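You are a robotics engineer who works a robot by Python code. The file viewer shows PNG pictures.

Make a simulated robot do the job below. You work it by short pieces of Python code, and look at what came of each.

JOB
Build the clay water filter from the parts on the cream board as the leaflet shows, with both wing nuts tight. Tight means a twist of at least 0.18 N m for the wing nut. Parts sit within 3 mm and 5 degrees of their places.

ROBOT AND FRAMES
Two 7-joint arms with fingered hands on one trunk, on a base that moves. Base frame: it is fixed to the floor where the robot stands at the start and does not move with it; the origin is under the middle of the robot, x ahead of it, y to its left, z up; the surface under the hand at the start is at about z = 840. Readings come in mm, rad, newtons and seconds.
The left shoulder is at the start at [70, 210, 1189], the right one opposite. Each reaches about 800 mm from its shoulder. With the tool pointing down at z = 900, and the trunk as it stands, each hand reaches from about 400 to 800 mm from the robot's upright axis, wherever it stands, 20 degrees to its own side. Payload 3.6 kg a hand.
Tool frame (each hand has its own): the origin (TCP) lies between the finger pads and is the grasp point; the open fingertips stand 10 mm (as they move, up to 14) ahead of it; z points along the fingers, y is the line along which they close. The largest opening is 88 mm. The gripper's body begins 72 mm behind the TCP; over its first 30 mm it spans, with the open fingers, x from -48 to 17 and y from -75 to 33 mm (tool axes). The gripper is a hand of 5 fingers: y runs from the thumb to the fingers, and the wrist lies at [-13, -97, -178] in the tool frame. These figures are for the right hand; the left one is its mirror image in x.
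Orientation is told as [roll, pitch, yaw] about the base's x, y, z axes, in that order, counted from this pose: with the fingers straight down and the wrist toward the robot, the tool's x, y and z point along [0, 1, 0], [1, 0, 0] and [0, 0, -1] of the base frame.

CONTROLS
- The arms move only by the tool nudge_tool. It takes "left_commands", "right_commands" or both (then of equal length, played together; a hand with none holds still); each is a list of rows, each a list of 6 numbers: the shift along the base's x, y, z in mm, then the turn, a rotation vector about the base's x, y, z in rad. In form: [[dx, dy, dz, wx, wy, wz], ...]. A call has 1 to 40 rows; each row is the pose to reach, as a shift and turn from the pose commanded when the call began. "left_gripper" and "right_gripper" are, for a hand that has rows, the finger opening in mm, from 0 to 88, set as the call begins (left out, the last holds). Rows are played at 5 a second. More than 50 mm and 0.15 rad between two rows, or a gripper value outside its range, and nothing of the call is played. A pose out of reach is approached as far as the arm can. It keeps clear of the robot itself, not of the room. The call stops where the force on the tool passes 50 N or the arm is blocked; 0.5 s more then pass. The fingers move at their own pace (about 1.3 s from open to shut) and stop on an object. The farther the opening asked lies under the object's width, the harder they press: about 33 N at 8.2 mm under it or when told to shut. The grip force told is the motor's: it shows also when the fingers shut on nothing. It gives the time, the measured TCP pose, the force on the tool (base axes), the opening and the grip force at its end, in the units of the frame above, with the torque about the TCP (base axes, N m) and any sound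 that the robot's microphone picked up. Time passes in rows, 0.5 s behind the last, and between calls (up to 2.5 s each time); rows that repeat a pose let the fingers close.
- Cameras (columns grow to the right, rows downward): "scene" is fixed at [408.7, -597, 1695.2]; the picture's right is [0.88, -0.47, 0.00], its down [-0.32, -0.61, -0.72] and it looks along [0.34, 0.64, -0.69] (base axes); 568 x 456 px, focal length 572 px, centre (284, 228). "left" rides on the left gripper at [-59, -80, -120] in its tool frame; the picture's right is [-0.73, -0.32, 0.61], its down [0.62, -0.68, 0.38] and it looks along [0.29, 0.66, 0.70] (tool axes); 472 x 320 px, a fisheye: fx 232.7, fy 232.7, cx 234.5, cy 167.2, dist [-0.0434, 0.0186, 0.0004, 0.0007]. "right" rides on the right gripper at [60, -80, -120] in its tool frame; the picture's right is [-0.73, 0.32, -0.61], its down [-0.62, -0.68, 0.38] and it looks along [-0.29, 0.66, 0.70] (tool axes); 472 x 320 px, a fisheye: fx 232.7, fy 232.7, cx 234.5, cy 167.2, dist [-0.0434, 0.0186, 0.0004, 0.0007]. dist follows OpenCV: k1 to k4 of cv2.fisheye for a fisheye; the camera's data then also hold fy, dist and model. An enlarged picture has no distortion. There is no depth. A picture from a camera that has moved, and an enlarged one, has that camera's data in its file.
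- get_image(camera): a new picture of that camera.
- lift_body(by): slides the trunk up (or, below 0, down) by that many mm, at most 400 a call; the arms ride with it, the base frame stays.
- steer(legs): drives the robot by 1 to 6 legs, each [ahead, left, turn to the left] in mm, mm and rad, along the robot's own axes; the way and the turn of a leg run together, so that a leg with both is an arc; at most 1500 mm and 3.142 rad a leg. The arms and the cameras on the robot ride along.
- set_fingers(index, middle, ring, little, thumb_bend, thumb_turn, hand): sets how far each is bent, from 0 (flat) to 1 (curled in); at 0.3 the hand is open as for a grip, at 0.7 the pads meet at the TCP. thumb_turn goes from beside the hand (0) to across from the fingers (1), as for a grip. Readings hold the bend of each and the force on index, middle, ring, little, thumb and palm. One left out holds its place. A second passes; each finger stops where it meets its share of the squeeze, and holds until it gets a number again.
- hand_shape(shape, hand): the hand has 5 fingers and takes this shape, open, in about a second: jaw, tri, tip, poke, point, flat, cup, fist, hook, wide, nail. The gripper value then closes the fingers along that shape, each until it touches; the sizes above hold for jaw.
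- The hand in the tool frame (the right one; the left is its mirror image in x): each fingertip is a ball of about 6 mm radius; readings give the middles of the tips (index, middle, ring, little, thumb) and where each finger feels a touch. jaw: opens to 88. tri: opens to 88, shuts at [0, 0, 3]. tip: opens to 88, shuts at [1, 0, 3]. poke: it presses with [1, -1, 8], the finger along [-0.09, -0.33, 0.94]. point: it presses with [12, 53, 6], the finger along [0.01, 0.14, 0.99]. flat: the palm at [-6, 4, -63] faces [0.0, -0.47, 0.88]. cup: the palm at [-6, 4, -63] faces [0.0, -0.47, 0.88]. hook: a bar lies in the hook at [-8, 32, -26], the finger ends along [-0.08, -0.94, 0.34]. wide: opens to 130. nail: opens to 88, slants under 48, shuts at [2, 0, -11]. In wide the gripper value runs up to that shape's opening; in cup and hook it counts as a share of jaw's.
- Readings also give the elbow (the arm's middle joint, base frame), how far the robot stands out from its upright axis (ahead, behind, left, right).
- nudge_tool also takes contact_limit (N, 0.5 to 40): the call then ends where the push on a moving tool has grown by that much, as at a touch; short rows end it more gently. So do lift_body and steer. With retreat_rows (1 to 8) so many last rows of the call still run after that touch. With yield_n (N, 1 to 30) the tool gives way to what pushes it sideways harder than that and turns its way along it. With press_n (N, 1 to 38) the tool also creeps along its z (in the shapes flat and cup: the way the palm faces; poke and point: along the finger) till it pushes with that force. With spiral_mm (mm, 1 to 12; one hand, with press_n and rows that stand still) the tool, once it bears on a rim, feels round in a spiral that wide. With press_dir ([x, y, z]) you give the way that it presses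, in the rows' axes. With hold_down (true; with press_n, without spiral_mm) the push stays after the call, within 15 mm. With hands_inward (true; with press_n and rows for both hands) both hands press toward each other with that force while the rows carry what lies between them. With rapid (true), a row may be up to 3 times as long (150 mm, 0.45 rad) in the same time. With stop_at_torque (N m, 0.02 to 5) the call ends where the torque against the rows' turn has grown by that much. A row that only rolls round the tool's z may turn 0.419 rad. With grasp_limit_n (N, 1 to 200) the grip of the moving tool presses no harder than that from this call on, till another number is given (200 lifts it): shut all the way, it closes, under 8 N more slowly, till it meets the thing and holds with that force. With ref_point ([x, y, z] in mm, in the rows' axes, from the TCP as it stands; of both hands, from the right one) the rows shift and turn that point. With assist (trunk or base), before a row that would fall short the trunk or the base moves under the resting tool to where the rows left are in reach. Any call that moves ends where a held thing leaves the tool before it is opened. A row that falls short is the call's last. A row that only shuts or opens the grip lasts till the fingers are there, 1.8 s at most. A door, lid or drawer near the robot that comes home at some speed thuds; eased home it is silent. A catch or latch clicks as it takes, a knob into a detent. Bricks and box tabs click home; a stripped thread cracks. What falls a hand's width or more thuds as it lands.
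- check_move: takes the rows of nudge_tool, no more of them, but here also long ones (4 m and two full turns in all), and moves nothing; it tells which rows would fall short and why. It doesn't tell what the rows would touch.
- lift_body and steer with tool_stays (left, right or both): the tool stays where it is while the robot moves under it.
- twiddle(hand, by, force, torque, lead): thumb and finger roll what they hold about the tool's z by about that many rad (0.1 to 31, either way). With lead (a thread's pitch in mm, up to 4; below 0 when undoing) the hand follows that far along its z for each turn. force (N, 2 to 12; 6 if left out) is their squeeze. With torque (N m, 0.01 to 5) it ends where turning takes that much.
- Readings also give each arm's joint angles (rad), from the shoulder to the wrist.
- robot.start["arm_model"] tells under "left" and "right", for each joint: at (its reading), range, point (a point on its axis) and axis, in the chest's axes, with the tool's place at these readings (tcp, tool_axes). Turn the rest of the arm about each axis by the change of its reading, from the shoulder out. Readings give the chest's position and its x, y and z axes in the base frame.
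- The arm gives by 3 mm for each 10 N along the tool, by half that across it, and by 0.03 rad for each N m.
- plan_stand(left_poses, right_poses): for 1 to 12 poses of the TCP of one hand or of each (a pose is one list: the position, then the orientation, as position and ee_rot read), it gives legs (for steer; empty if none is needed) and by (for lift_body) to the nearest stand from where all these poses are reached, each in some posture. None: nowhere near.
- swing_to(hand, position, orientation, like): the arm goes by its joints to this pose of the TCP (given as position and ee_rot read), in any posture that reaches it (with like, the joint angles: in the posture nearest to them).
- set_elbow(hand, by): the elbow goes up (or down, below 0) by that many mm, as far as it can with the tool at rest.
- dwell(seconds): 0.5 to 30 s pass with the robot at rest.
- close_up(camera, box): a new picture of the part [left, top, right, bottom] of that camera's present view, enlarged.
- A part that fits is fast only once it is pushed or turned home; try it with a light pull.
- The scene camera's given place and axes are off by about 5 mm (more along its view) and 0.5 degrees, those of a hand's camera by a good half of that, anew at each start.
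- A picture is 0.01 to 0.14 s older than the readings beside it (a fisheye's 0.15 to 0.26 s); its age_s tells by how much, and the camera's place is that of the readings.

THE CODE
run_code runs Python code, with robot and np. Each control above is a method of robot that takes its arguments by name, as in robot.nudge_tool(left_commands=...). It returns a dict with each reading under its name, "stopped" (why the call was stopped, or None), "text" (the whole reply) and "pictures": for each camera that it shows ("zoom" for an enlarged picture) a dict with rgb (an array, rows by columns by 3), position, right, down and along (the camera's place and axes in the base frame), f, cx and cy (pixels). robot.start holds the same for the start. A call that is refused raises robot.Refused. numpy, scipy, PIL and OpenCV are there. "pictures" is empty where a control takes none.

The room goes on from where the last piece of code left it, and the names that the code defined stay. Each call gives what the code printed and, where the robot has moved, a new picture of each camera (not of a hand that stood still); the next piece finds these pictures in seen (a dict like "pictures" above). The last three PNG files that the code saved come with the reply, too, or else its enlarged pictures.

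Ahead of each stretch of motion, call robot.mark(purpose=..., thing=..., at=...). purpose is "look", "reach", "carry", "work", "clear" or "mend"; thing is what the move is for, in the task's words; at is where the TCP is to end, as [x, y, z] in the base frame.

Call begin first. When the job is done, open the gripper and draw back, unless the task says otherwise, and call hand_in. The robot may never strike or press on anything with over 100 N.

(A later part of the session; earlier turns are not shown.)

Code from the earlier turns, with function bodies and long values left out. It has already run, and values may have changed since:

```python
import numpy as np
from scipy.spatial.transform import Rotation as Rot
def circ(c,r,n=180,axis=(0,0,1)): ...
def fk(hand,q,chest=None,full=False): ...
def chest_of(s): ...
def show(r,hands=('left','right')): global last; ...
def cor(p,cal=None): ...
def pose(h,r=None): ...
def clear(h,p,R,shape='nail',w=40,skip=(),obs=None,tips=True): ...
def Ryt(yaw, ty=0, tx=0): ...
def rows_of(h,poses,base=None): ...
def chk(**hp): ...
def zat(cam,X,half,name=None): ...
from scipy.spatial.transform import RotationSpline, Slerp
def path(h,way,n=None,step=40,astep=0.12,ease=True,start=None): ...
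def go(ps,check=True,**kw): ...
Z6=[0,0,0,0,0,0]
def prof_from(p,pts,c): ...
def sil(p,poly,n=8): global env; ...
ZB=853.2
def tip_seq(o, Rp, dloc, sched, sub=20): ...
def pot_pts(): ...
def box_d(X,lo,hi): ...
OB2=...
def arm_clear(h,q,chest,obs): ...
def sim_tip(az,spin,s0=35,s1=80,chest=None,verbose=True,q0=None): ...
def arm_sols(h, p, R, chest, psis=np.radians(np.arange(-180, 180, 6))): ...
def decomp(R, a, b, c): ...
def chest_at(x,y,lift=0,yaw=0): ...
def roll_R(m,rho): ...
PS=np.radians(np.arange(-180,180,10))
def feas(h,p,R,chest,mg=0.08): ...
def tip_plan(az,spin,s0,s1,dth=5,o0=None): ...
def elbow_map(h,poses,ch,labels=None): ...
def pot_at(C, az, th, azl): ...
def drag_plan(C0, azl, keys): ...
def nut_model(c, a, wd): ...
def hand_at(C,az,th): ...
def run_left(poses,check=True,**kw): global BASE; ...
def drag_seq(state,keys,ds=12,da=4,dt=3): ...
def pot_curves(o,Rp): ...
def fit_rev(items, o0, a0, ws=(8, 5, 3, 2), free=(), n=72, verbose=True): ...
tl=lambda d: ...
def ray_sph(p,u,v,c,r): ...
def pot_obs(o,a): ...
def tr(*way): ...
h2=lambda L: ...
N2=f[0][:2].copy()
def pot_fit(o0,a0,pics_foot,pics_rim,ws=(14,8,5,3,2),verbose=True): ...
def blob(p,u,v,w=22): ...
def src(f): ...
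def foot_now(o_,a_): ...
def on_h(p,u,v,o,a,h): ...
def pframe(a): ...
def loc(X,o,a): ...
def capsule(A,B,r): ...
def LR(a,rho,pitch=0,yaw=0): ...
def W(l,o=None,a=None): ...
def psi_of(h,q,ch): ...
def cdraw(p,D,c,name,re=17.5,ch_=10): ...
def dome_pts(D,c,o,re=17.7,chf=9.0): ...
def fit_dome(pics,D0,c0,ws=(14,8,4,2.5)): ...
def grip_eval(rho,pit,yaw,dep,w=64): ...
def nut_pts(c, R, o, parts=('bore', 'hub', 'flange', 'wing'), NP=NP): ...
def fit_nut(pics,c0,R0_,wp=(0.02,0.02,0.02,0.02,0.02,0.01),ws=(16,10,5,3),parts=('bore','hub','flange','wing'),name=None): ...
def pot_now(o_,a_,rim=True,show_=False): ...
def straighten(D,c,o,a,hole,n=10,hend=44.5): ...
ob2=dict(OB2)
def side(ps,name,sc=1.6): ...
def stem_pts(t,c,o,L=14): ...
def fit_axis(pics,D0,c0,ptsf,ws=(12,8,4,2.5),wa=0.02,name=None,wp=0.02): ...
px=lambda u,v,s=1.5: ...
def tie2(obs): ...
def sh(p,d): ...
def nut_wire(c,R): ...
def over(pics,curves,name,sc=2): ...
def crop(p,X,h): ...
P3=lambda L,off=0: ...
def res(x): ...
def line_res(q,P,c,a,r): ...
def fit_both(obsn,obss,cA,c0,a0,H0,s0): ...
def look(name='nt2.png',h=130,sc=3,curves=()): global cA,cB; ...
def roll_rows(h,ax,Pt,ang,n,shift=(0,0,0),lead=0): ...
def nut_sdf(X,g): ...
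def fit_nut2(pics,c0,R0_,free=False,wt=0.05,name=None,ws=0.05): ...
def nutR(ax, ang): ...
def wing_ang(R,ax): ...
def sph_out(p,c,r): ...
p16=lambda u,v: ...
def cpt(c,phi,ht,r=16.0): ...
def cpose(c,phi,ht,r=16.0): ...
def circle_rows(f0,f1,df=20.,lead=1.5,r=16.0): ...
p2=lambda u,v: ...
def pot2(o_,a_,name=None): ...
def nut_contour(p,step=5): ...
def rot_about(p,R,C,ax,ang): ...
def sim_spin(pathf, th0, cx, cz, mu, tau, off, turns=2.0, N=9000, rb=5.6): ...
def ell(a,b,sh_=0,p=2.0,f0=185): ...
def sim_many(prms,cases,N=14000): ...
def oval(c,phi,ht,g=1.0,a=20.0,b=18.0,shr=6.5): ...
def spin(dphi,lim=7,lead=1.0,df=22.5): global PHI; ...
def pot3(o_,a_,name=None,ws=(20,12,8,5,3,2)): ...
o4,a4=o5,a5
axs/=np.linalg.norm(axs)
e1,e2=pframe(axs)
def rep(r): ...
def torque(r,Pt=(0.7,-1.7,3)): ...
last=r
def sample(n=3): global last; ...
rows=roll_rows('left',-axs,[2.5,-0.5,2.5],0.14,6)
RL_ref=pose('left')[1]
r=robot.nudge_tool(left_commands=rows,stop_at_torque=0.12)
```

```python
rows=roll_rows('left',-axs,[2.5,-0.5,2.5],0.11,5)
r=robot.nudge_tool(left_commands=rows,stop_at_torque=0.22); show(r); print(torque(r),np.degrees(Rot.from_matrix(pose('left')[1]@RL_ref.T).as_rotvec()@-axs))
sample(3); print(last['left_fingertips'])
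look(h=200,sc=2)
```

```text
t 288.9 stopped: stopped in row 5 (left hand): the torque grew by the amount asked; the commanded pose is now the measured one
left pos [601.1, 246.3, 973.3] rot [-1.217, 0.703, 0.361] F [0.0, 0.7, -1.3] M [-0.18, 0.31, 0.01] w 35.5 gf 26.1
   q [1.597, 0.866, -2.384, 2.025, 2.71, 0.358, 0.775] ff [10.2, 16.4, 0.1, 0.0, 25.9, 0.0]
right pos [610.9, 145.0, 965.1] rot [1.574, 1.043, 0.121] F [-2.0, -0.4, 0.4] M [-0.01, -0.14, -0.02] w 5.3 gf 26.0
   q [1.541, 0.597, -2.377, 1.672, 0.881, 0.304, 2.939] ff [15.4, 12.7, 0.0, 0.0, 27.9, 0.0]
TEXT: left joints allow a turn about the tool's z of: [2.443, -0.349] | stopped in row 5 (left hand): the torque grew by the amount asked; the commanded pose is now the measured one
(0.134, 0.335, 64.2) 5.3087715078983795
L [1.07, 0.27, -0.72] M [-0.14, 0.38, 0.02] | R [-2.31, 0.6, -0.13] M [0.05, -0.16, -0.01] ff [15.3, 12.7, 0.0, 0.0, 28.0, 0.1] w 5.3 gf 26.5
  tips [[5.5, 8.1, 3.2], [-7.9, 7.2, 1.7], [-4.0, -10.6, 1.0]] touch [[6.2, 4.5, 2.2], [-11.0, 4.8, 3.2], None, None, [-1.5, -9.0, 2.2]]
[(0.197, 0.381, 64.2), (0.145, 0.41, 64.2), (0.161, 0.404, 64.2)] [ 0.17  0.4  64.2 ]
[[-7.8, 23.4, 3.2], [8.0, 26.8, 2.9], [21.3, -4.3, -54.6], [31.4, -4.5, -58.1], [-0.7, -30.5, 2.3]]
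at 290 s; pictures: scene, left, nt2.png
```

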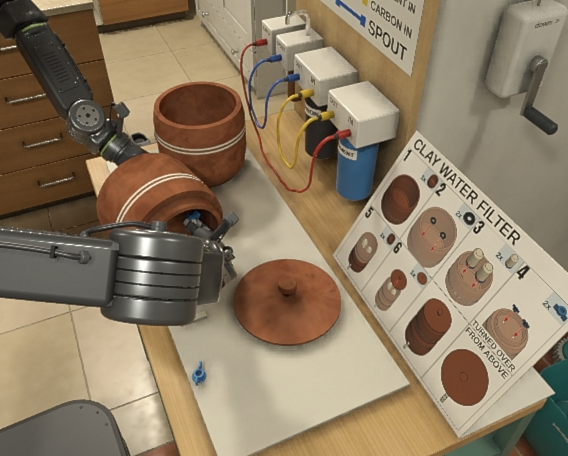

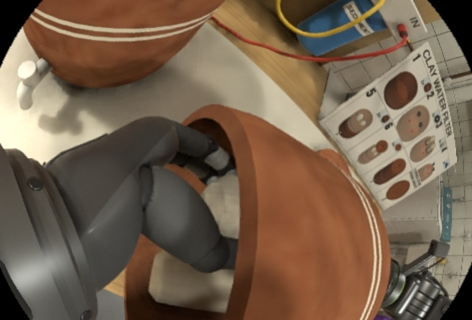

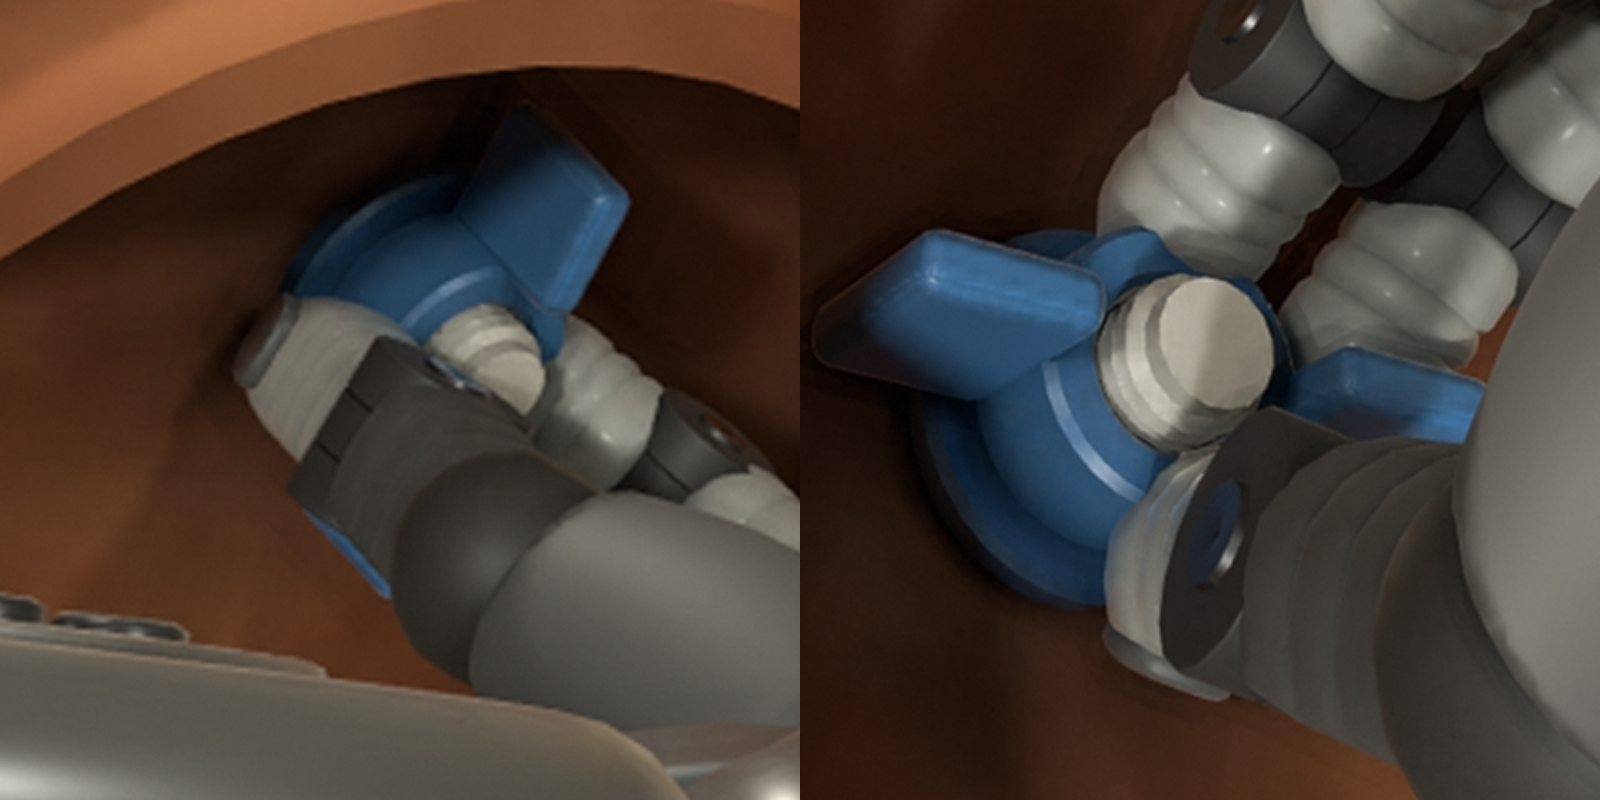

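```python
ch=chest_of(last); pR,RR=pose('right'); q=np.array(last['right_joint angles']); print(psi_of('right',q,ch),last['right_elbow'])
for dr in (0,12,24):
    p,R=rot_about(pR,RR,pR,axs,np.radians(dr)); print('roll',dr)
    for ip,qq,mg in arm_sols('right',p,R,ch,PS):
        if qq[1]<1.9 and ip<20: print('  ',ip,qq.round(2),fk('right',qq,ch,True)[2][3].round())
```

```text
(5, array([ 1.58,  0.55, -2.45,  1.67,  1.03,  0.35,  2.83])) [461.5, -204.8, 1258.4]
roll 0
   5 [ 1.58  0.55 -2.45  1.67  1.03  0.35  2.84] [ 471. -196. 1267.]
   5 [ 1.58  0.55 -2.45  1.67 -2.12 -0.35 -0.3 ] [ 471. -196. 1267.]
   6 [ 1.47  0.64 -2.27  1.67 -2.52 -0.25  0.  ] [ 456. -217. 1243.]
   7 [ 1.34  0.71 -2.07  1.67 -0.03  0.21 -2.59] [ 439. -232. 1216.]
   8 [ 1.18  0.76 -1.84  1.67 -0.66  0.26 -2.05] [ 420. -242. 1188.]
   8 [ 1.18  0.76 -1.84  1.67  2.48 -0.26  1.09] [ 420. -242. 1188.]
   9 [ 1.01  0.78 -1.6   1.67 -1.05  0.36 -1.77] [ 401. -245. 1159.]
   9 [ 1.01  0.78 -1.6   1.67  2.09 -0.36  1.37] [ 401. -245. 1159.]
   10 [ 0.83  0.77 -1.35  1.67 -1.28  0.48 -1.64] [ 382. -243. 1130.]
   10 [ 0.83  0.77 -1.35  1.67  1.86 -0.48  1.5 ] [ 382. -243. 1130.]
   11 [ 0.67  0.73 -1.12  1.67 -1.44  0.61 -1.59] [ 363. -234. 1101.]
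   11 [ 0.67  0.73 -1.12  1.67  1.7  -0.61  1.55] [ 363. -234. 1101.]
   12 [ 0.53  0.66 -0.91  1.67 -1.56  0.74 -1.57] [ 345. -220. 1075.]
   12 [ 0.53  0.66 -0.91  1.67  1.58 -0.74  1.57] [ 345. -220. 1075.]
   13 [ 0.42  0.57 -0.73  1.67 -1.67  0.88 -1.58] [ 329. -200. 1051.]
   13 [ 0.42  0.57 -0.73  1.67  1.47 -0.88  1.56] [ 329. -200. 1051.]
   14 [ 0.33  0.47 -0.56  1.67 -1.77  1.01 -1.61] [ 314. -176. 1030.]
   14 [ 0.33  0.47 -0.56  1.67  1.37 -1.01  1.53] [ 314. -176. 1030.]
   15 [ 0.27  0.36 -0.41  1.67 -1.87  1.13 -1.65] [ 302. -148. 1013.]
   15 [ 0.27  0.36 -0.41  1.67  1.27 -1.13  1.5 ] [ 302. -148. 1013.]
   16 [ 0.22  0.24 -0.28  1.67 -1.97  1.26 -1.69] [ 293. -116. 1000.]
   16 [ 0.22  0.24 -0.28  1.67  1.18 -1.26  1.45] [ 293. -116. 1000.]
   17 [ 0.19  0.12 -0.15  1.67 -2.06  1.38 -1.75] [287. -82. 993.]
   17 [ 0.19  0.12 -0.15  1.67  1.08 -1.38  1.39] [287. -82. 993.]
roll 12
   5 [ 1.6   0.54 -2.44  1.62  0.56  0.37 -2.8 ] [ 474. -191. 1273.]
   5 [ 1.6   0.54 -2.44  1.62 -2.58 -0.37  0.34] [ 474. -191. 1273.]
   6 [ 1.5   0.62 -2.26  1.62  0.11  0.33 -2.44] [ 460. -211. 1249.]
   7 [ 1.37  0.69 -2.06  1.62 -0.38  0.35 -2.05] [ 445. -226. 1222.]
   7 [ 1.37  0.69 -2.06  1.62  2.77 -0.35  1.09] [ 445. -226. 1222.]
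   8 [ 1.22  0.74 -1.83  1.62 -0.77  0.42 -1.76] [ 428. -236. 1194.]
   8 [ 1.22  0.74 -1.83  1.62  2.38 -0.42  1.38] [ 428. -236. 1194.]
   9 [ 1.05  0.75 -1.6   1.62 -1.04  0.52 -1.58] [ 411. -239. 1165.]
   9 [ 1.05  0.75 -1.6   1.62  2.1  -0.52  1.56] [ 411. -239. 1165.]
   10 [ 0.88  0.74 -1.36  1.62 -1.24  0.64 -1.48] [ 393. -237. 1135.]
   10 [ 0.88  0.74 -1.36  1.62  1.9  -0.64  1.66] [ 393. -237. 1135.]
   11 [ 0.73  0.7  -1.13  1.62 -1.4   0.76 -1.43] [ 376. -229. 1107.]
   11 [ 0.73  0.7  -1.13  1.62  1.74 -0.76  1.71] [ 376. -229. 1107.]
   12 [ 0.59  0.64 -0.92  1.62 -1.53  0.89 -1.41] [ 359. -215. 1080.]
   12 [ 0.59  0.64 -0.92  1.62  1.61 -0.89  1.73] [ 359. -215. 1080.]
   13 [ 0.48  0.56 -0.74  1.62 -1.64  1.02 -1.42] [ 344. -196. 1056.]
   13 [ 0.48  0.56 -0.74  1.62  1.5  -1.02  1.73] [ 344. -196. 1056.]
   14 [ 0.39  0.46 -0.57  1.62 -1.75  1.15 -1.43] [ 331. -172. 1036.]
   14 [ 0.39  0.46 -0.57  1.62  1.39 -1.15  1.71] [ 331. -172. 1036.]
   15 [ 0.33  0.35 -0.43  1.62 -1.86  1.27 -1.47] [ 320. -144. 1019.]
   15 [ 0.33  0.35 -0.43  1.62  1.28 -1.27  1.68] [ 320. -144. 1019.]
   16 [ 0.29  0.23 -0.29  1.62 -1.96  1.4  -1.51] [ 311. -113. 1006.]
   16 [ 0.29  0.23 -0.29  1.62  1.18 -1.4   1.63] [ 311. -113. 1006.]
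roll 24
   5 [ 1.61  0.51 -2.42  1.55  0.25  0.49 -2.31] [ 478. -184. 1275.]
   6 [ 1.51  0.59 -2.24  1.55 -0.12  0.48 -2.04] [ 465. -203. 1251.]
   7 [ 1.38  0.66 -2.04  1.55 -0.46  0.51 -1.78] [ 451. -218. 1225.]
   7 [ 1.38  0.66 -2.04  1.55  2.68 -0.51  1.36] [ 451. -218. 1225.]
   8 [ 1.24  0.7  -1.83  1.55 -0.75  0.58 -1.59] [ 436. -227. 1197.]
   8 [ 1.24  0.7  -1.83  1.55  2.39 -0.58  1.56] [ 436. -227. 1197.]
   9 [ 1.08  0.72 -1.6   1.55 -0.98  0.68 -1.45] [ 421. -230. 1169.]
   9 [ 1.08  0.72 -1.6   1.55  2.16 -0.68  1.69] [ 421. -230. 1169.]
   10 [ 0.93  0.71 -1.37  1.55 -1.17  0.79 -1.36] [ 405. -228. 1140.]
   10 [ 0.93  0.71 -1.37  1.55  1.97 -0.79  1.78] [ 405. -228. 1140.]
   11 [ 0.78  0.67 -1.15  1.55 -1.33  0.91 -1.31] [ 389. -220. 1112.]
   11 [ 0.78  0.67 -1.15  1.55  1.81 -0.91  1.83] [ 389. -220. 1112.]
   12 [ 0.65  0.61 -0.94  1.55 -1.46  1.03 -1.28] [ 374. -207. 1086.]
   12 [ 0.65  0.61 -0.94  1.55  1.68 -1.03  1.86] [ 374. -207. 1086.]
   13 [ 0.54  0.53 -0.76  1.55 -1.59  1.16 -1.28] [ 360. -188. 1063.]
   13 [ 0.54  0.53 -0.76  1.55  1.55 -1.16  1.87] [ 360. -188. 1063.]
   14 [ 0.46  0.44 -0.59  1.55 -1.71  1.28 -1.29] [ 348. -166. 1042.]
   14 [ 0.46  0.44 -0.59  1.55  1.43 -1.28  1.86] [ 348. -166. 1042.]
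   15 [ 0.4   0.33 -0.44  1.55 -1.82  1.4  -1.31] [ 338. -139. 1026.]
   15 [ 0.4   0.33 -0.44  1.55  1.32 -1.4   1.83] [ 338. -139. 1026.]
at 290 s; pictures: none, as the robot has not moved
```

```python
def follow_psi(h,p,R,q0,ch,ips):
    out=[];q=np.array(q0)
    for ps in ips:
        s=arm_sols(h,p,R,ch,np.array([np.radians(-180+10*ps)]))
        if not s: out.append(None); continue
        t=min(s,key=lambda t:np.abs(t[1]-q).max()); out.append((ps,t[1].round(2),round(float(np.abs(t[1]-q).max()),2))); q=t[1]
    return out
for dr in (-25,-35,-45):
    p,R=rot_about(pR,RR,pR,axs,np.radians(dr)); print('roll',dr)
    s=[t for t in arm_sols('right',p,R,ch,PS) if t[0]==7 and t[1][5]>0]
    for t in follow_psi('right',p,R,s[0][1],ch,np.arange(7,16,0.25))[::4]: print('  ',t)
```

```text
roll -25
   (np.float64(7.0), array([ 1.25,  0.73, -2.07,  1.68,  1.21,  0.31,  2.06]), 0.0)
   (np.float64(8.0), array([ 1.09,  0.77, -1.84,  1.68,  0.82,  0.2 ,  2.34]), 0.13)
   None
   (np.float64(10.0), array([ 0.73,  0.78, -1.35,  1.68,  2.29, -0.2 ,  0.66]), 0.15)
   (np.float64(11.0), array([ 0.57,  0.74, -1.11,  1.68,  1.92, -0.32,  0.93]), 0.07)
   (np.float64(12.0), array([ 0.43,  0.67, -0.9 ,  1.68,  1.72, -0.45,  1.01]), 0.05)
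   (np.float64(13.0), array([ 0.32,  0.58, -0.72,  1.68,  1.59, -0.58,  1.04]), 0.04)
   (np.float64(14.0), array([ 0.23,  0.48, -0.55,  1.68,  1.48, -0.71,  1.03]), 0.04)
   (np.float64(15.0), array([ 0.16,  0.37, -0.41,  1.68,  1.39, -0.84,  1.  ]), 0.04)
roll -35
   (np.float64(7.0), array([ 1.2 ,  0.72, -2.06,  1.65,  1.29,  0.43,  1.81]), 0.0)
   (np.float64(8.0), array([ 1.05,  0.76, -1.84,  1.65,  1.04,  0.31,  1.96]), 0.08)
   (np.float64(9.0), array([ 0.87,  0.78, -1.59,  1.65,  0.59,  0.21,  2.31]), 0.14)
   (np.float64(10.0), array([ 0.7 ,  0.77, -1.35,  1.65, -0.18,  0.18,  2.97]), 0.21)
   (np.float64(11.0), array([ 0.54,  0.73, -1.12,  1.65,  2.32, -0.25,  0.37]), 0.13)
   (np.float64(12.0), array([ 0.4 ,  0.66, -0.91,  1.65,  1.98, -0.36,  0.61]), 0.07)
   (np.float64(13.0), array([ 0.29,  0.57, -0.72,  1.65,  1.77, -0.49,  0.7 ]), 0.04)
   (np.float64(14.0), array([ 0.2 ,  0.47, -0.56,  1.65,  1.63, -0.62,  0.73]), 0.04)
   (np.float64(15.0), array([ 0.14,  0.36, -0.41,  1.65,  1.51, -0.75,  0.73]), 0.04)
roll -45
   (np.float64(7.0), array([ 1.16,  0.7 , -2.06,  1.61,  1.29,  0.56,  1.66]), 0.0)
   (np.float64(8.0), array([ 1.01,  0.74, -1.83,  1.61,  1.08,  0.44,  1.76]), 0.06)
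   (np.float64(9.0), array([ 0.84,  0.76, -1.59,  1.61,  0.77,  0.33,  1.96]), 0.09)
   (np.float64(10.0), array([ 0.67,  0.75, -1.35,  1.61,  0.3 ,  0.27,  2.34]), 0.14)
   (np.float64(11.0), array([ 0.52,  0.71, -1.12,  1.61, -0.3 ,  0.27,  2.83]), 0.15)
   (np.float64(12.0), array([ 0.38,  0.65, -0.92,  1.61,  2.37, -0.33,  0.06]), 0.1)
   (np.float64(13.0), array([ 0.27,  0.56, -0.73,  1.61,  2.06, -0.44,  0.27]), 0.07)
   (np.float64(14.0), array([ 0.19,  0.46, -0.56,  1.61,  1.85, -0.56,  0.37]), 0.05)
   (np.float64(15.0), array([ 0.13,  0.36, -0.41,  1.61,  1.7 , -0.68,  0.41]), 0.04)
at 290 s; pictures: none, as the robot has not moved
```

```python
pR,RR=pose('right'); pL,RL=pose('left')
robot.mark(purpose='clear',thing='first wing nut',at=[float(v) for v in (pR-30*axs).round()])
rl=roll_rows('left',axs,[2.5,-0.5,2.5],0.10,3); rr=[Z6,Z6,Z6]
r=robot.nudge_tool(left_commands=rl,right_commands=rr,right_gripper=22); show(r)
pR,RR=pose('right'); Rn2=Ryt(-27); Pn2=np.array([N2[0],N2[1],905.])
R1=roll_R(axs,75); sl=Slerp([0,1],Rot.from_matrix([R1,Rn2]))
way=[(pR-22*axs,RR),(pR-70*axs+[-5,0,3],R1),(np.array([560,-20,955.]),sl(0.55).as_matrix()),(Pn2,Rn2)]
PR=path('right',way,step=30,astep=0.14); print(len(PR))
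print([min(v[0] for v in clear('right',p,R,'tri',24,obs=ob2).values()) for p,R in PR])
chk(right=PR+[(Pn2-[0,0,40],Rn2)])
```

```text
t 291.6 stopped: None
left pos [601.0, 246.2, 973.3] rot [-1.182, 0.794, 0.387] F [2.2, 0.7, 3.5] M [-0.06, 0.2, 0.14] w 34.9 gf 26.0
   q [1.655, 0.838, -2.424, 2.011, 2.8, 0.284, 0.805] ff [10.3, 15.7, 0.1, 0.1, 27.2, 0.1]
right pos [611.0, 144.9, 965.5] rot [1.574, 1.048, 0.126] F [-0.1, 0.3, 0.8] M [0.0, -0.05, -0.01] w 22.1 gf 0.0
   q [1.545, 0.593, -2.382, 1.672, 0.88, 0.307, 2.946] ff [0.1, 0.0, 0.0, 0.1, 0.1, 0.0]
TEXT: left joints allow a turn about the tool's z of: [2.443, -0.175] | right joints allow a turn about the tool's z of: [0.0, -2.094]
20
[15.4, 21.0, 26.5, 31.2, 35.6, 40.9, 40.9, 47.5, 55.5, 63.8, 71.9, 79.9, 81.7, 82.5, 77.8, 71.0, 62.5, 52.7, 45.5, 41.8]
every row is in reach
right fingertips at the last pose, as now bent (base frame): [[539.0, -86.0, 862.0], [532.0, -99.0, 862.0], [506.0, -101.0, 914.0], [501.0, -109.0, 919.0], [504.0, -76.0, 862.0]]
at 292 s; pictures: scene, right, left
```

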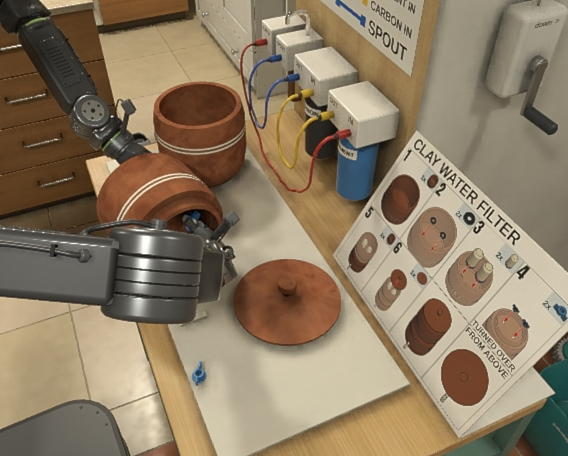

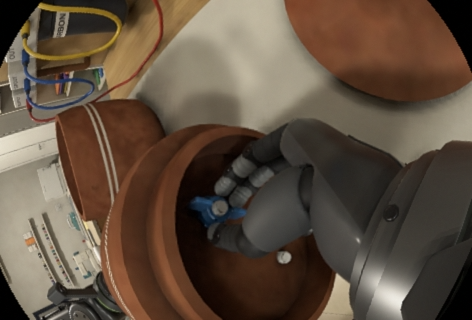

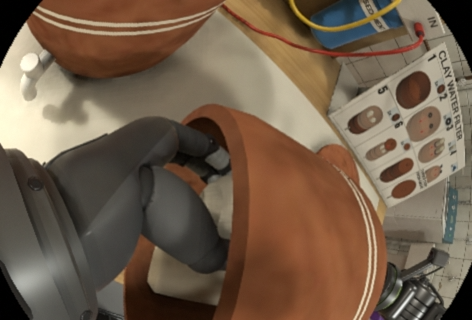

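```python
robot.mark(purpose='reach',thing='second wing nut',at=[float(v) for v in Pn2.round()])
r=go({'right':PR},right_gripper=32); print(r['right_elbow'],r['left_contact_force'],r['left_moment'])
def pot4(o_,a_,name=None,ws=(20,12,8,5,3,2)):
    zf=zat('scene',o_+10*a_,75); zl=zat('left',o_+150*a_+[15,0,20],125)
    o,a=pot_fit(o_,a_,[zf],[zl],ws=ws)
    # keep the axis 95.8 over the board by sliding along the scene camera's ray
    d=o-np.array(cor(zf)['position']); d/=np.linalg.norm(d); print('raw',o,a.round(3)); 
    if name:
        over([zf],[circ(o,72.4,90,a),circ(o,78.7,90,a),circ(o+20.7*a,96.5,90,a)],name,2); over([zl],[circ(o+159.5*a,86.4,90,a),circ(o+159.5*a,95.4,90,a)],'zr.png',1.5)
    return o,a,zf
o5,a5,zf=pot4(o4+[2,0,0],a4,'st.png')
```

```text
t 296.2 stopped: None
right pos [520.9, -85.7, 904.9] rot [0.001, 0.0, -0.468] F [-0.9, -0.7, 0.5] M [0.02, 0.02, -0.02] w 30.7 gf 0.1
   q [1.187, 1.066, -1.965, 2.272, 0.284, -1.412, 2.026] ff [0.0, 0.1, 0.0, 0.1, 0.0, 0.0]
TEXT: right joints allow a turn about the tool's z of: [0.0, -1.222]
[354.0, -308.0, 1211.4] [2.6, 1.5, 2.3] [-0.05, -0.06, -0.03]
rh [[72.4, 0.0], [78.7, 0.0], [96.5, 20.7], [86.4, 159.5], [95.4, 159.5]] [(0, 61, 0.42), (1, 65, 0.45), (2, 46, 0.42), (3, 35, 0.21), (4, 25, 0.21)]
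raw [586.1  126.44 947.8 ] [-0.16  0.99  0.01]
at 296 s; pictures: scene, right, st.png, zr.png
```

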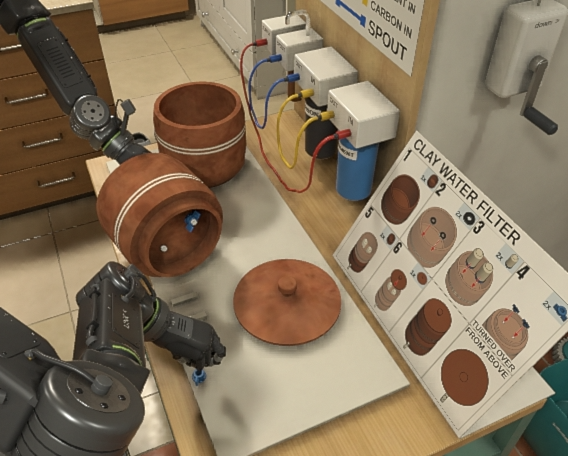

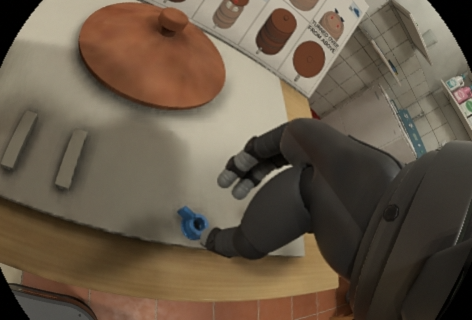

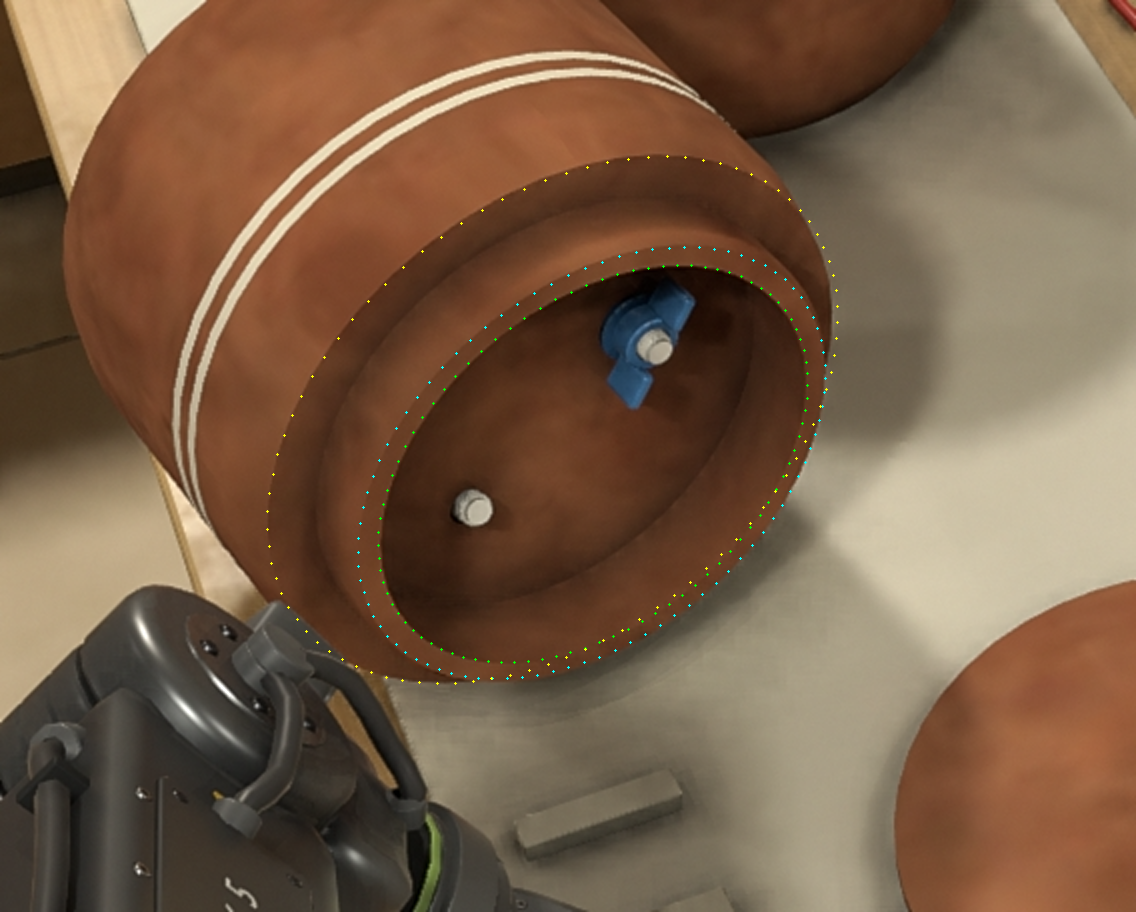

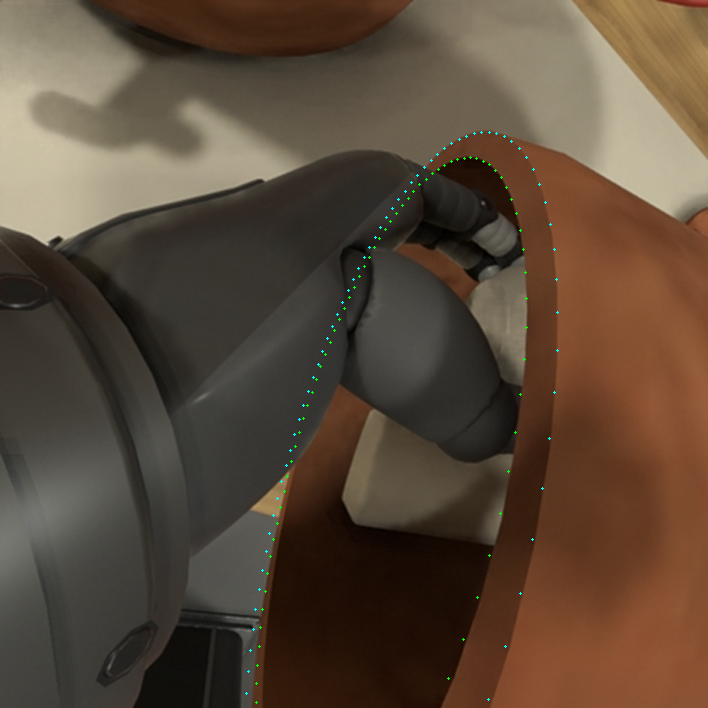

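```python
o4,a4=o5,a5.copy(); a4[2]=0; a4/=np.linalg.norm(a4); ex,ez=pframe(a4); pL,RL=pose('left')
def rolled(p,R,th,o=None,a=None,rad=97.0):
    o=o4 if o is None else o; a=a4 if a is None else a
    p2,R2=rot_about(p,R,o,a,np.radians(th)); return p2+pframe(a)[0]*rad*np.radians(th),R2
ch=chest_of(last)
for th in (0,10,20,30,40):
    p,R=rolled(pL,RL,th); c=clear('left',p,R,'tri',50,obs=OB2); print(th,p,{k:v for k,v in c.items() if v[0]<40},len(feas('left',p,R,ch)))
PL=[rolled(pL,RL,th) for th in np.arange(3,37,3)]
chk(left=PL)
```

```text
0 [601.1 246.3 973.1] {} 19
10 [621.63 249.65 966.79] {'lower': (37.7, 41)} 20
20 [641.03 252.81 959.91] {'lower': (19.7, 36)} 19
30 [659.2  255.78 952.66] {'lower': (-9.0, 6)} 17
40 [676.11 258.54 945.26] {'lower': (-20.2, 3)} 15
every row is in reach
left fingertips at the last pose, as now bent (base frame): [[679.0, 257.0, 924.0], [665.0, 258.0, 919.0], [651.0, 311.0, 959.0], [641.0, 315.0, 959.0], [665.0, 249.0, 977.0]]
at 296 s; pictures: scene
```

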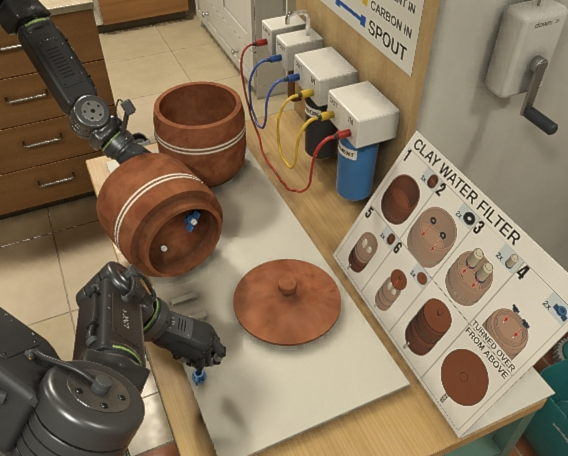

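```python
P0L=pL+2.0*ex+1.5*ez; R0L=RL.copy(); BASE=(pL,RL); TH=0
def roll_to(th,n=4):
    global TH,BASE
    ps=[rolled(P0L,R0L,t) for t in np.linspace(TH,th,n+1)[1:]]
    r=robot.nudge_tool(left_commands=rows_of('left',ps+[ps[-1]]*2,BASE),contact_limit=12); show(r,['left']); BASE=ps[-1]; TH=th
    p,R=pose('left'); F=np.array(r.get('left_mean force',r['left_contact_force'])); C=o4+ex*97*np.radians(th); C[2]=ZB
    print('want',ps[-1][0],'F',F,'rolling torque put on the pot',round(float(-(np.array(r['left_moment'])+np.cross((p-C)/1000,F))@a4),2)); return r
robot.mark(purpose='work',thing='roll the upper pot to lift the near candle',at=[641,253,960])
r=roll_to(9); r=roll_to(18)
zf=zat('scene',o4+30*ex+10*a4,80,'st.png')
```

```text
t 297.6 stopped: None
left pos [622.3, 249.2, 968.3] rot [-1.128, 0.945, 0.417] F [-0.2, 1.3, 0.2] M [-0.09, 0.01, -0.07] w 35.6 gf 25.7
   q [1.681, 0.784, -2.424, 1.866, 2.878, 0.056, 0.885] ff [13.2, 13.8, 0.0, 0.0, 25.2, 0.0]
TEXT: left joints allow a turn about the tool's z of: [2.443, -1.745]
want [621.81 249.68 968.62] F [-0.39  1.03  0.74] rolling torque put on the pot 0.03
t 299.2 stopped: None
left pos [638.6, 251.6, 960.6] rot [-1.034, 1.093, 0.497] F [1.1, 1.7, -2.2] M [-0.13, -0.03, -0.06] w 35.6 gf 25.9
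   q [1.677, 0.724, -2.421, 1.721, 2.876, -0.152, 1.033] ff [13.2, 15.4, 0.0, 0.0, 24.3, 0.1]
TEXT: left joints allow a turn about the tool's z of: [0.698, -1.396]
want [639.58 252.58 962.13] F [ 0.5   1.97 -2.27] rolling torque put on the pot -0.17
at 299 s; pictures: scene, left, st.png
```

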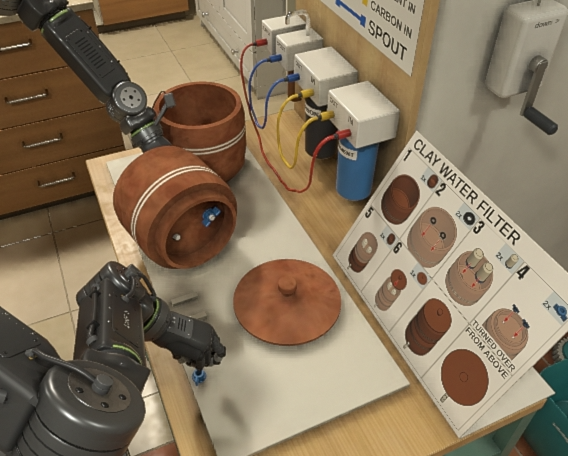

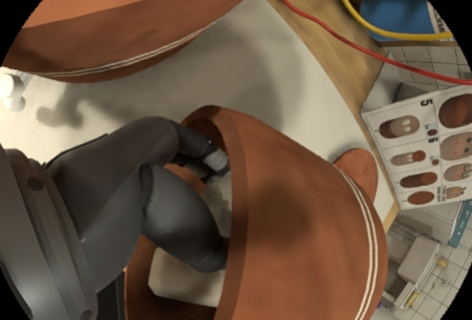

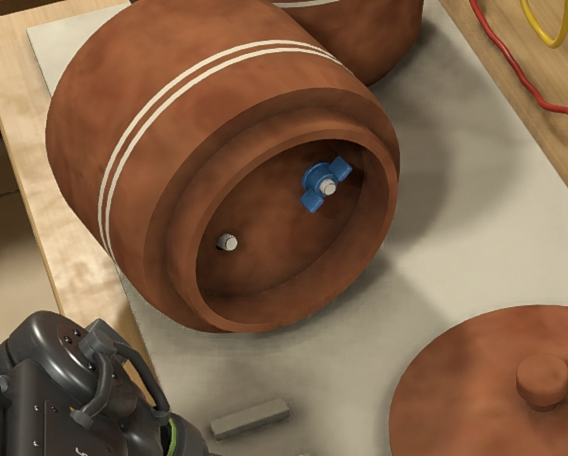

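```python
o5,a5,zf=pot4(o4+32*ex,a4,'st.png')
zs=zat('scene',o5+25*a5,45); over([zs],[],'zs.png',2)
print(OB2['lower'](np.array([[640,380,1030.]])),clear('left',*pose('left'),'tri',50,obs=OB2)['lower'])
```

```text
rh [[72.4, 0.0], [78.7, 0.0], [96.5, 20.7], [86.4, 159.5], [95.4, 159.5]] [(0, 60, 0.46), (1, 66, 0.18), (2, 54, 0.42), (3, 38, 0.14), (4, 33, 0.09)]
raw [618.95 132.1  948.86] [-0.17  0.99 -0.  ]
[20.65] (22.2, 36)
at 299 s; pictures: st.png, zr.png, zs.png
```

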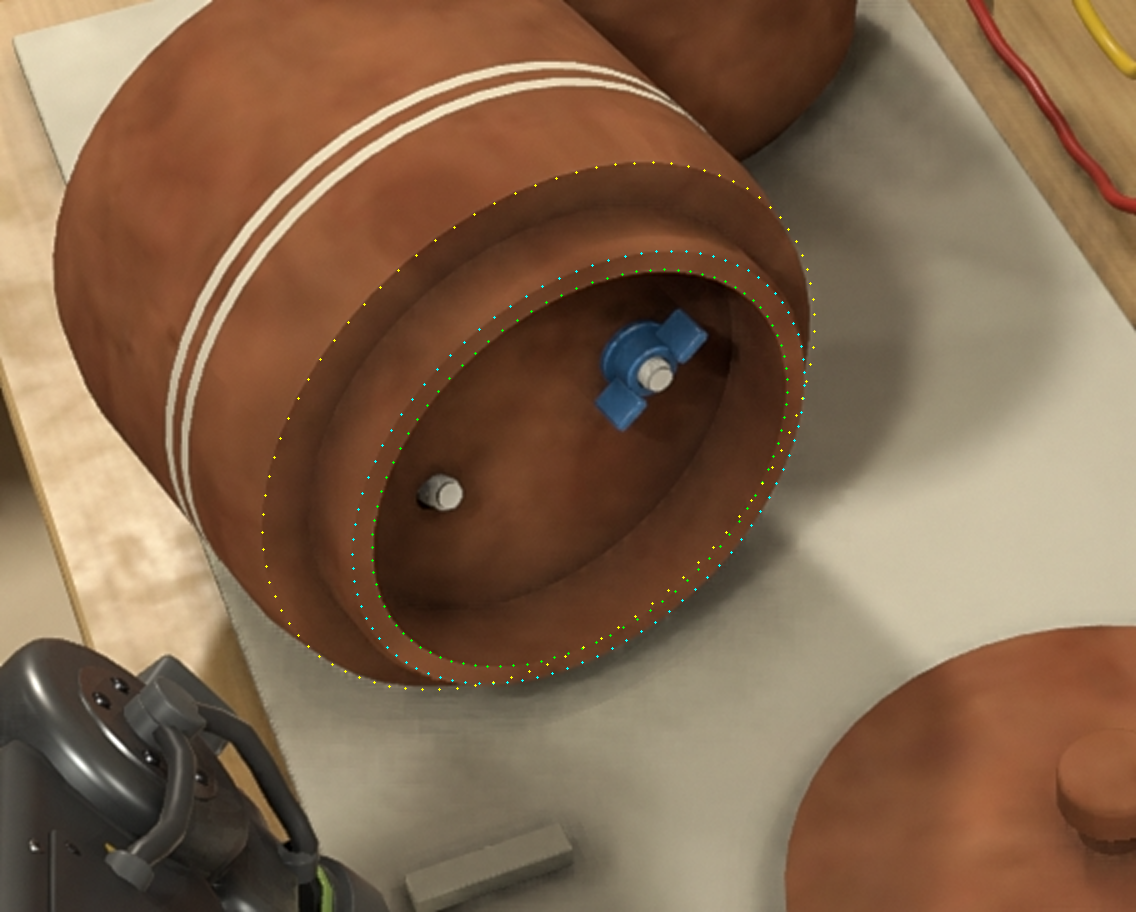

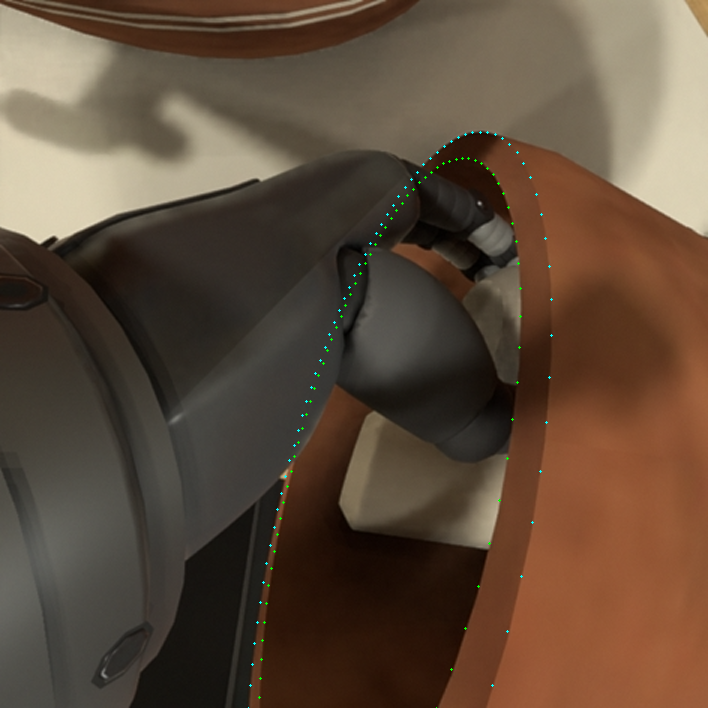

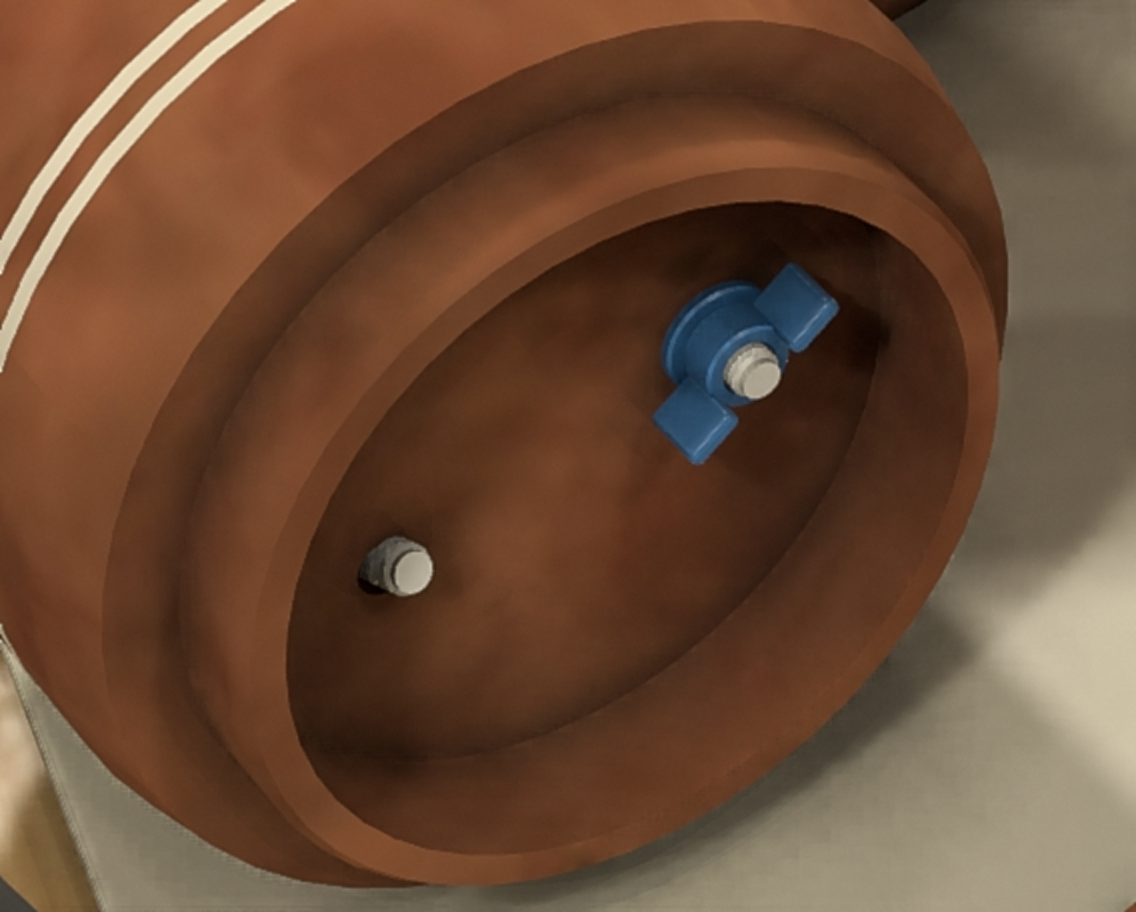

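```python
r=roll_to(21.5,2)
o6,a6,zf=pot4(o5+4*ex,a5,None,ws=(12,8,5,3,2)); print((o6-o4)@ex)
```

```text
t 300.3 stopped: None
left pos [646.6, 252.6, 957.5] rot [-0.991, 1.153, 0.538] F [-0.4, 1.1, -3.9] M [-0.06, -0.04, -0.04] w 35.3 gf 26.2
   q [1.651, 0.719, -2.379, 1.658, 2.791, -0.25, 1.157] ff [13.5, 16.1, 0.1, 0.1, 23.7, 0.0]
TEXT: left joints allow a turn about the tool's z of: [2.269, -1.222]
want [646.21 253.66 959.5 ] F [ 0.56  1.24 -3.75] rolling torque put on the pot -0.21
rh [[72.4, 0.0], [78.7, 0.0], [96.5, 20.7], [86.4, 159.5], [95.4, 159.5]] [(0, 61, 0.48), (1, 66, 0.15), (2, 52, 0.37), (3, 37, 0.1), (4, 39, 0.06)]
raw [624.39 132.71 947.93] [-0.17  0.99 -0.  ]
38.798568878612485
at 300 s; pictures: scene, left, 868_zoom.png, 870_zoom.png
```

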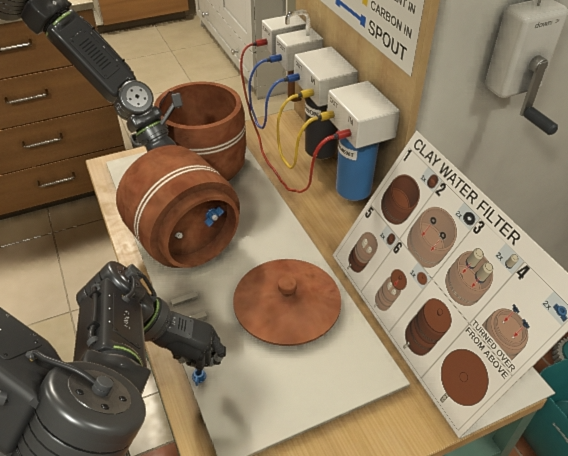

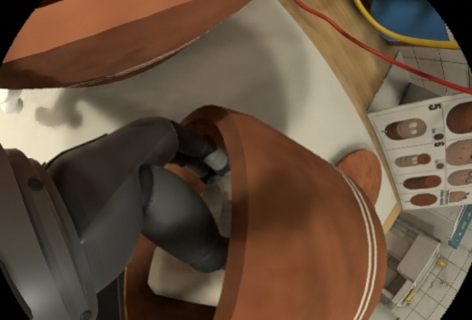

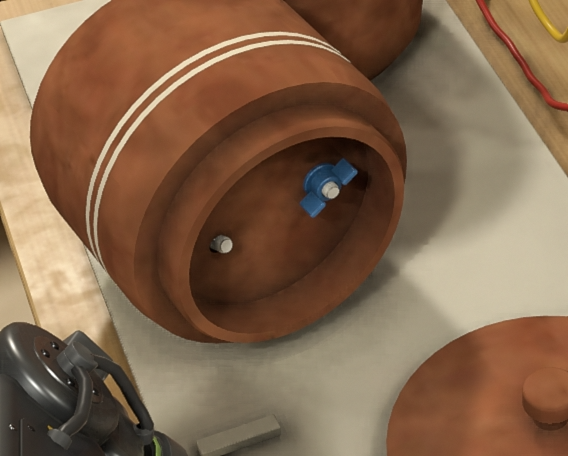

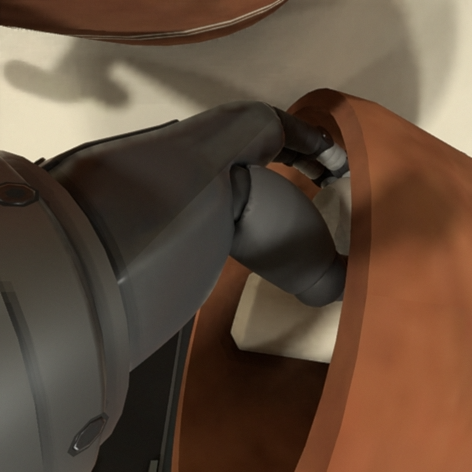

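```python
robot.mark(purpose='clear',thing='far candle',at=[647,253,955])
r=robot.nudge_tool(left_commands=[[0.5,0,-2,0,0,0],[1,0,-3.5,0,0,0],[1,0,-3.5,0,0,0]],left_gripper=60); show(r,['left'])
r=robot.dwell(seconds=1.0); last=r; print(r['left_mean force'],r['left_finger forces'],r['left_gripper_width'],r.get('left_touch'))
o7,a7,zf=pot4(o6+4*ex,a6,'st.png'); print((o7-o4)@ex)
```

```text
t 301.4 stopped: None
left pos [646.0, 251.8, 954.6] rot [-0.984, 1.152, 0.544] F [0.5, -0.2, 0.2] M [-0.02, -0.03, -0.02] w 62.7 gf 0.1
   q [1.62, 0.728, -2.346, 1.644, 2.714, -0.255, 1.213] ff [0.0, 0.1, 0.0, 0.0, 0.0, 0.1]
TEXT: left joints allow a turn about the tool's z of: [0.698, -1.222]
[0.19, -0.08, 0.12] [0.0, 0.1, 0.0, 0.0, 0.1, 0.0] 58.4 None
rh [[72.4, 0.0], [78.7, 0.0], [96.5, 20.7], [86.4, 159.5], [95.4, 159.5]] [(0, 55, 0.43), (1, 45, 0.21), (2, 53, 0.29), (3, 23, 0.58), (4, 24, 0.24)]
raw [623.08 126.05 951.65] [-0.17  0.99 -0.04]
36.433998713266284
at 302 s; pictures: scene, left, st.png, zr.png
```

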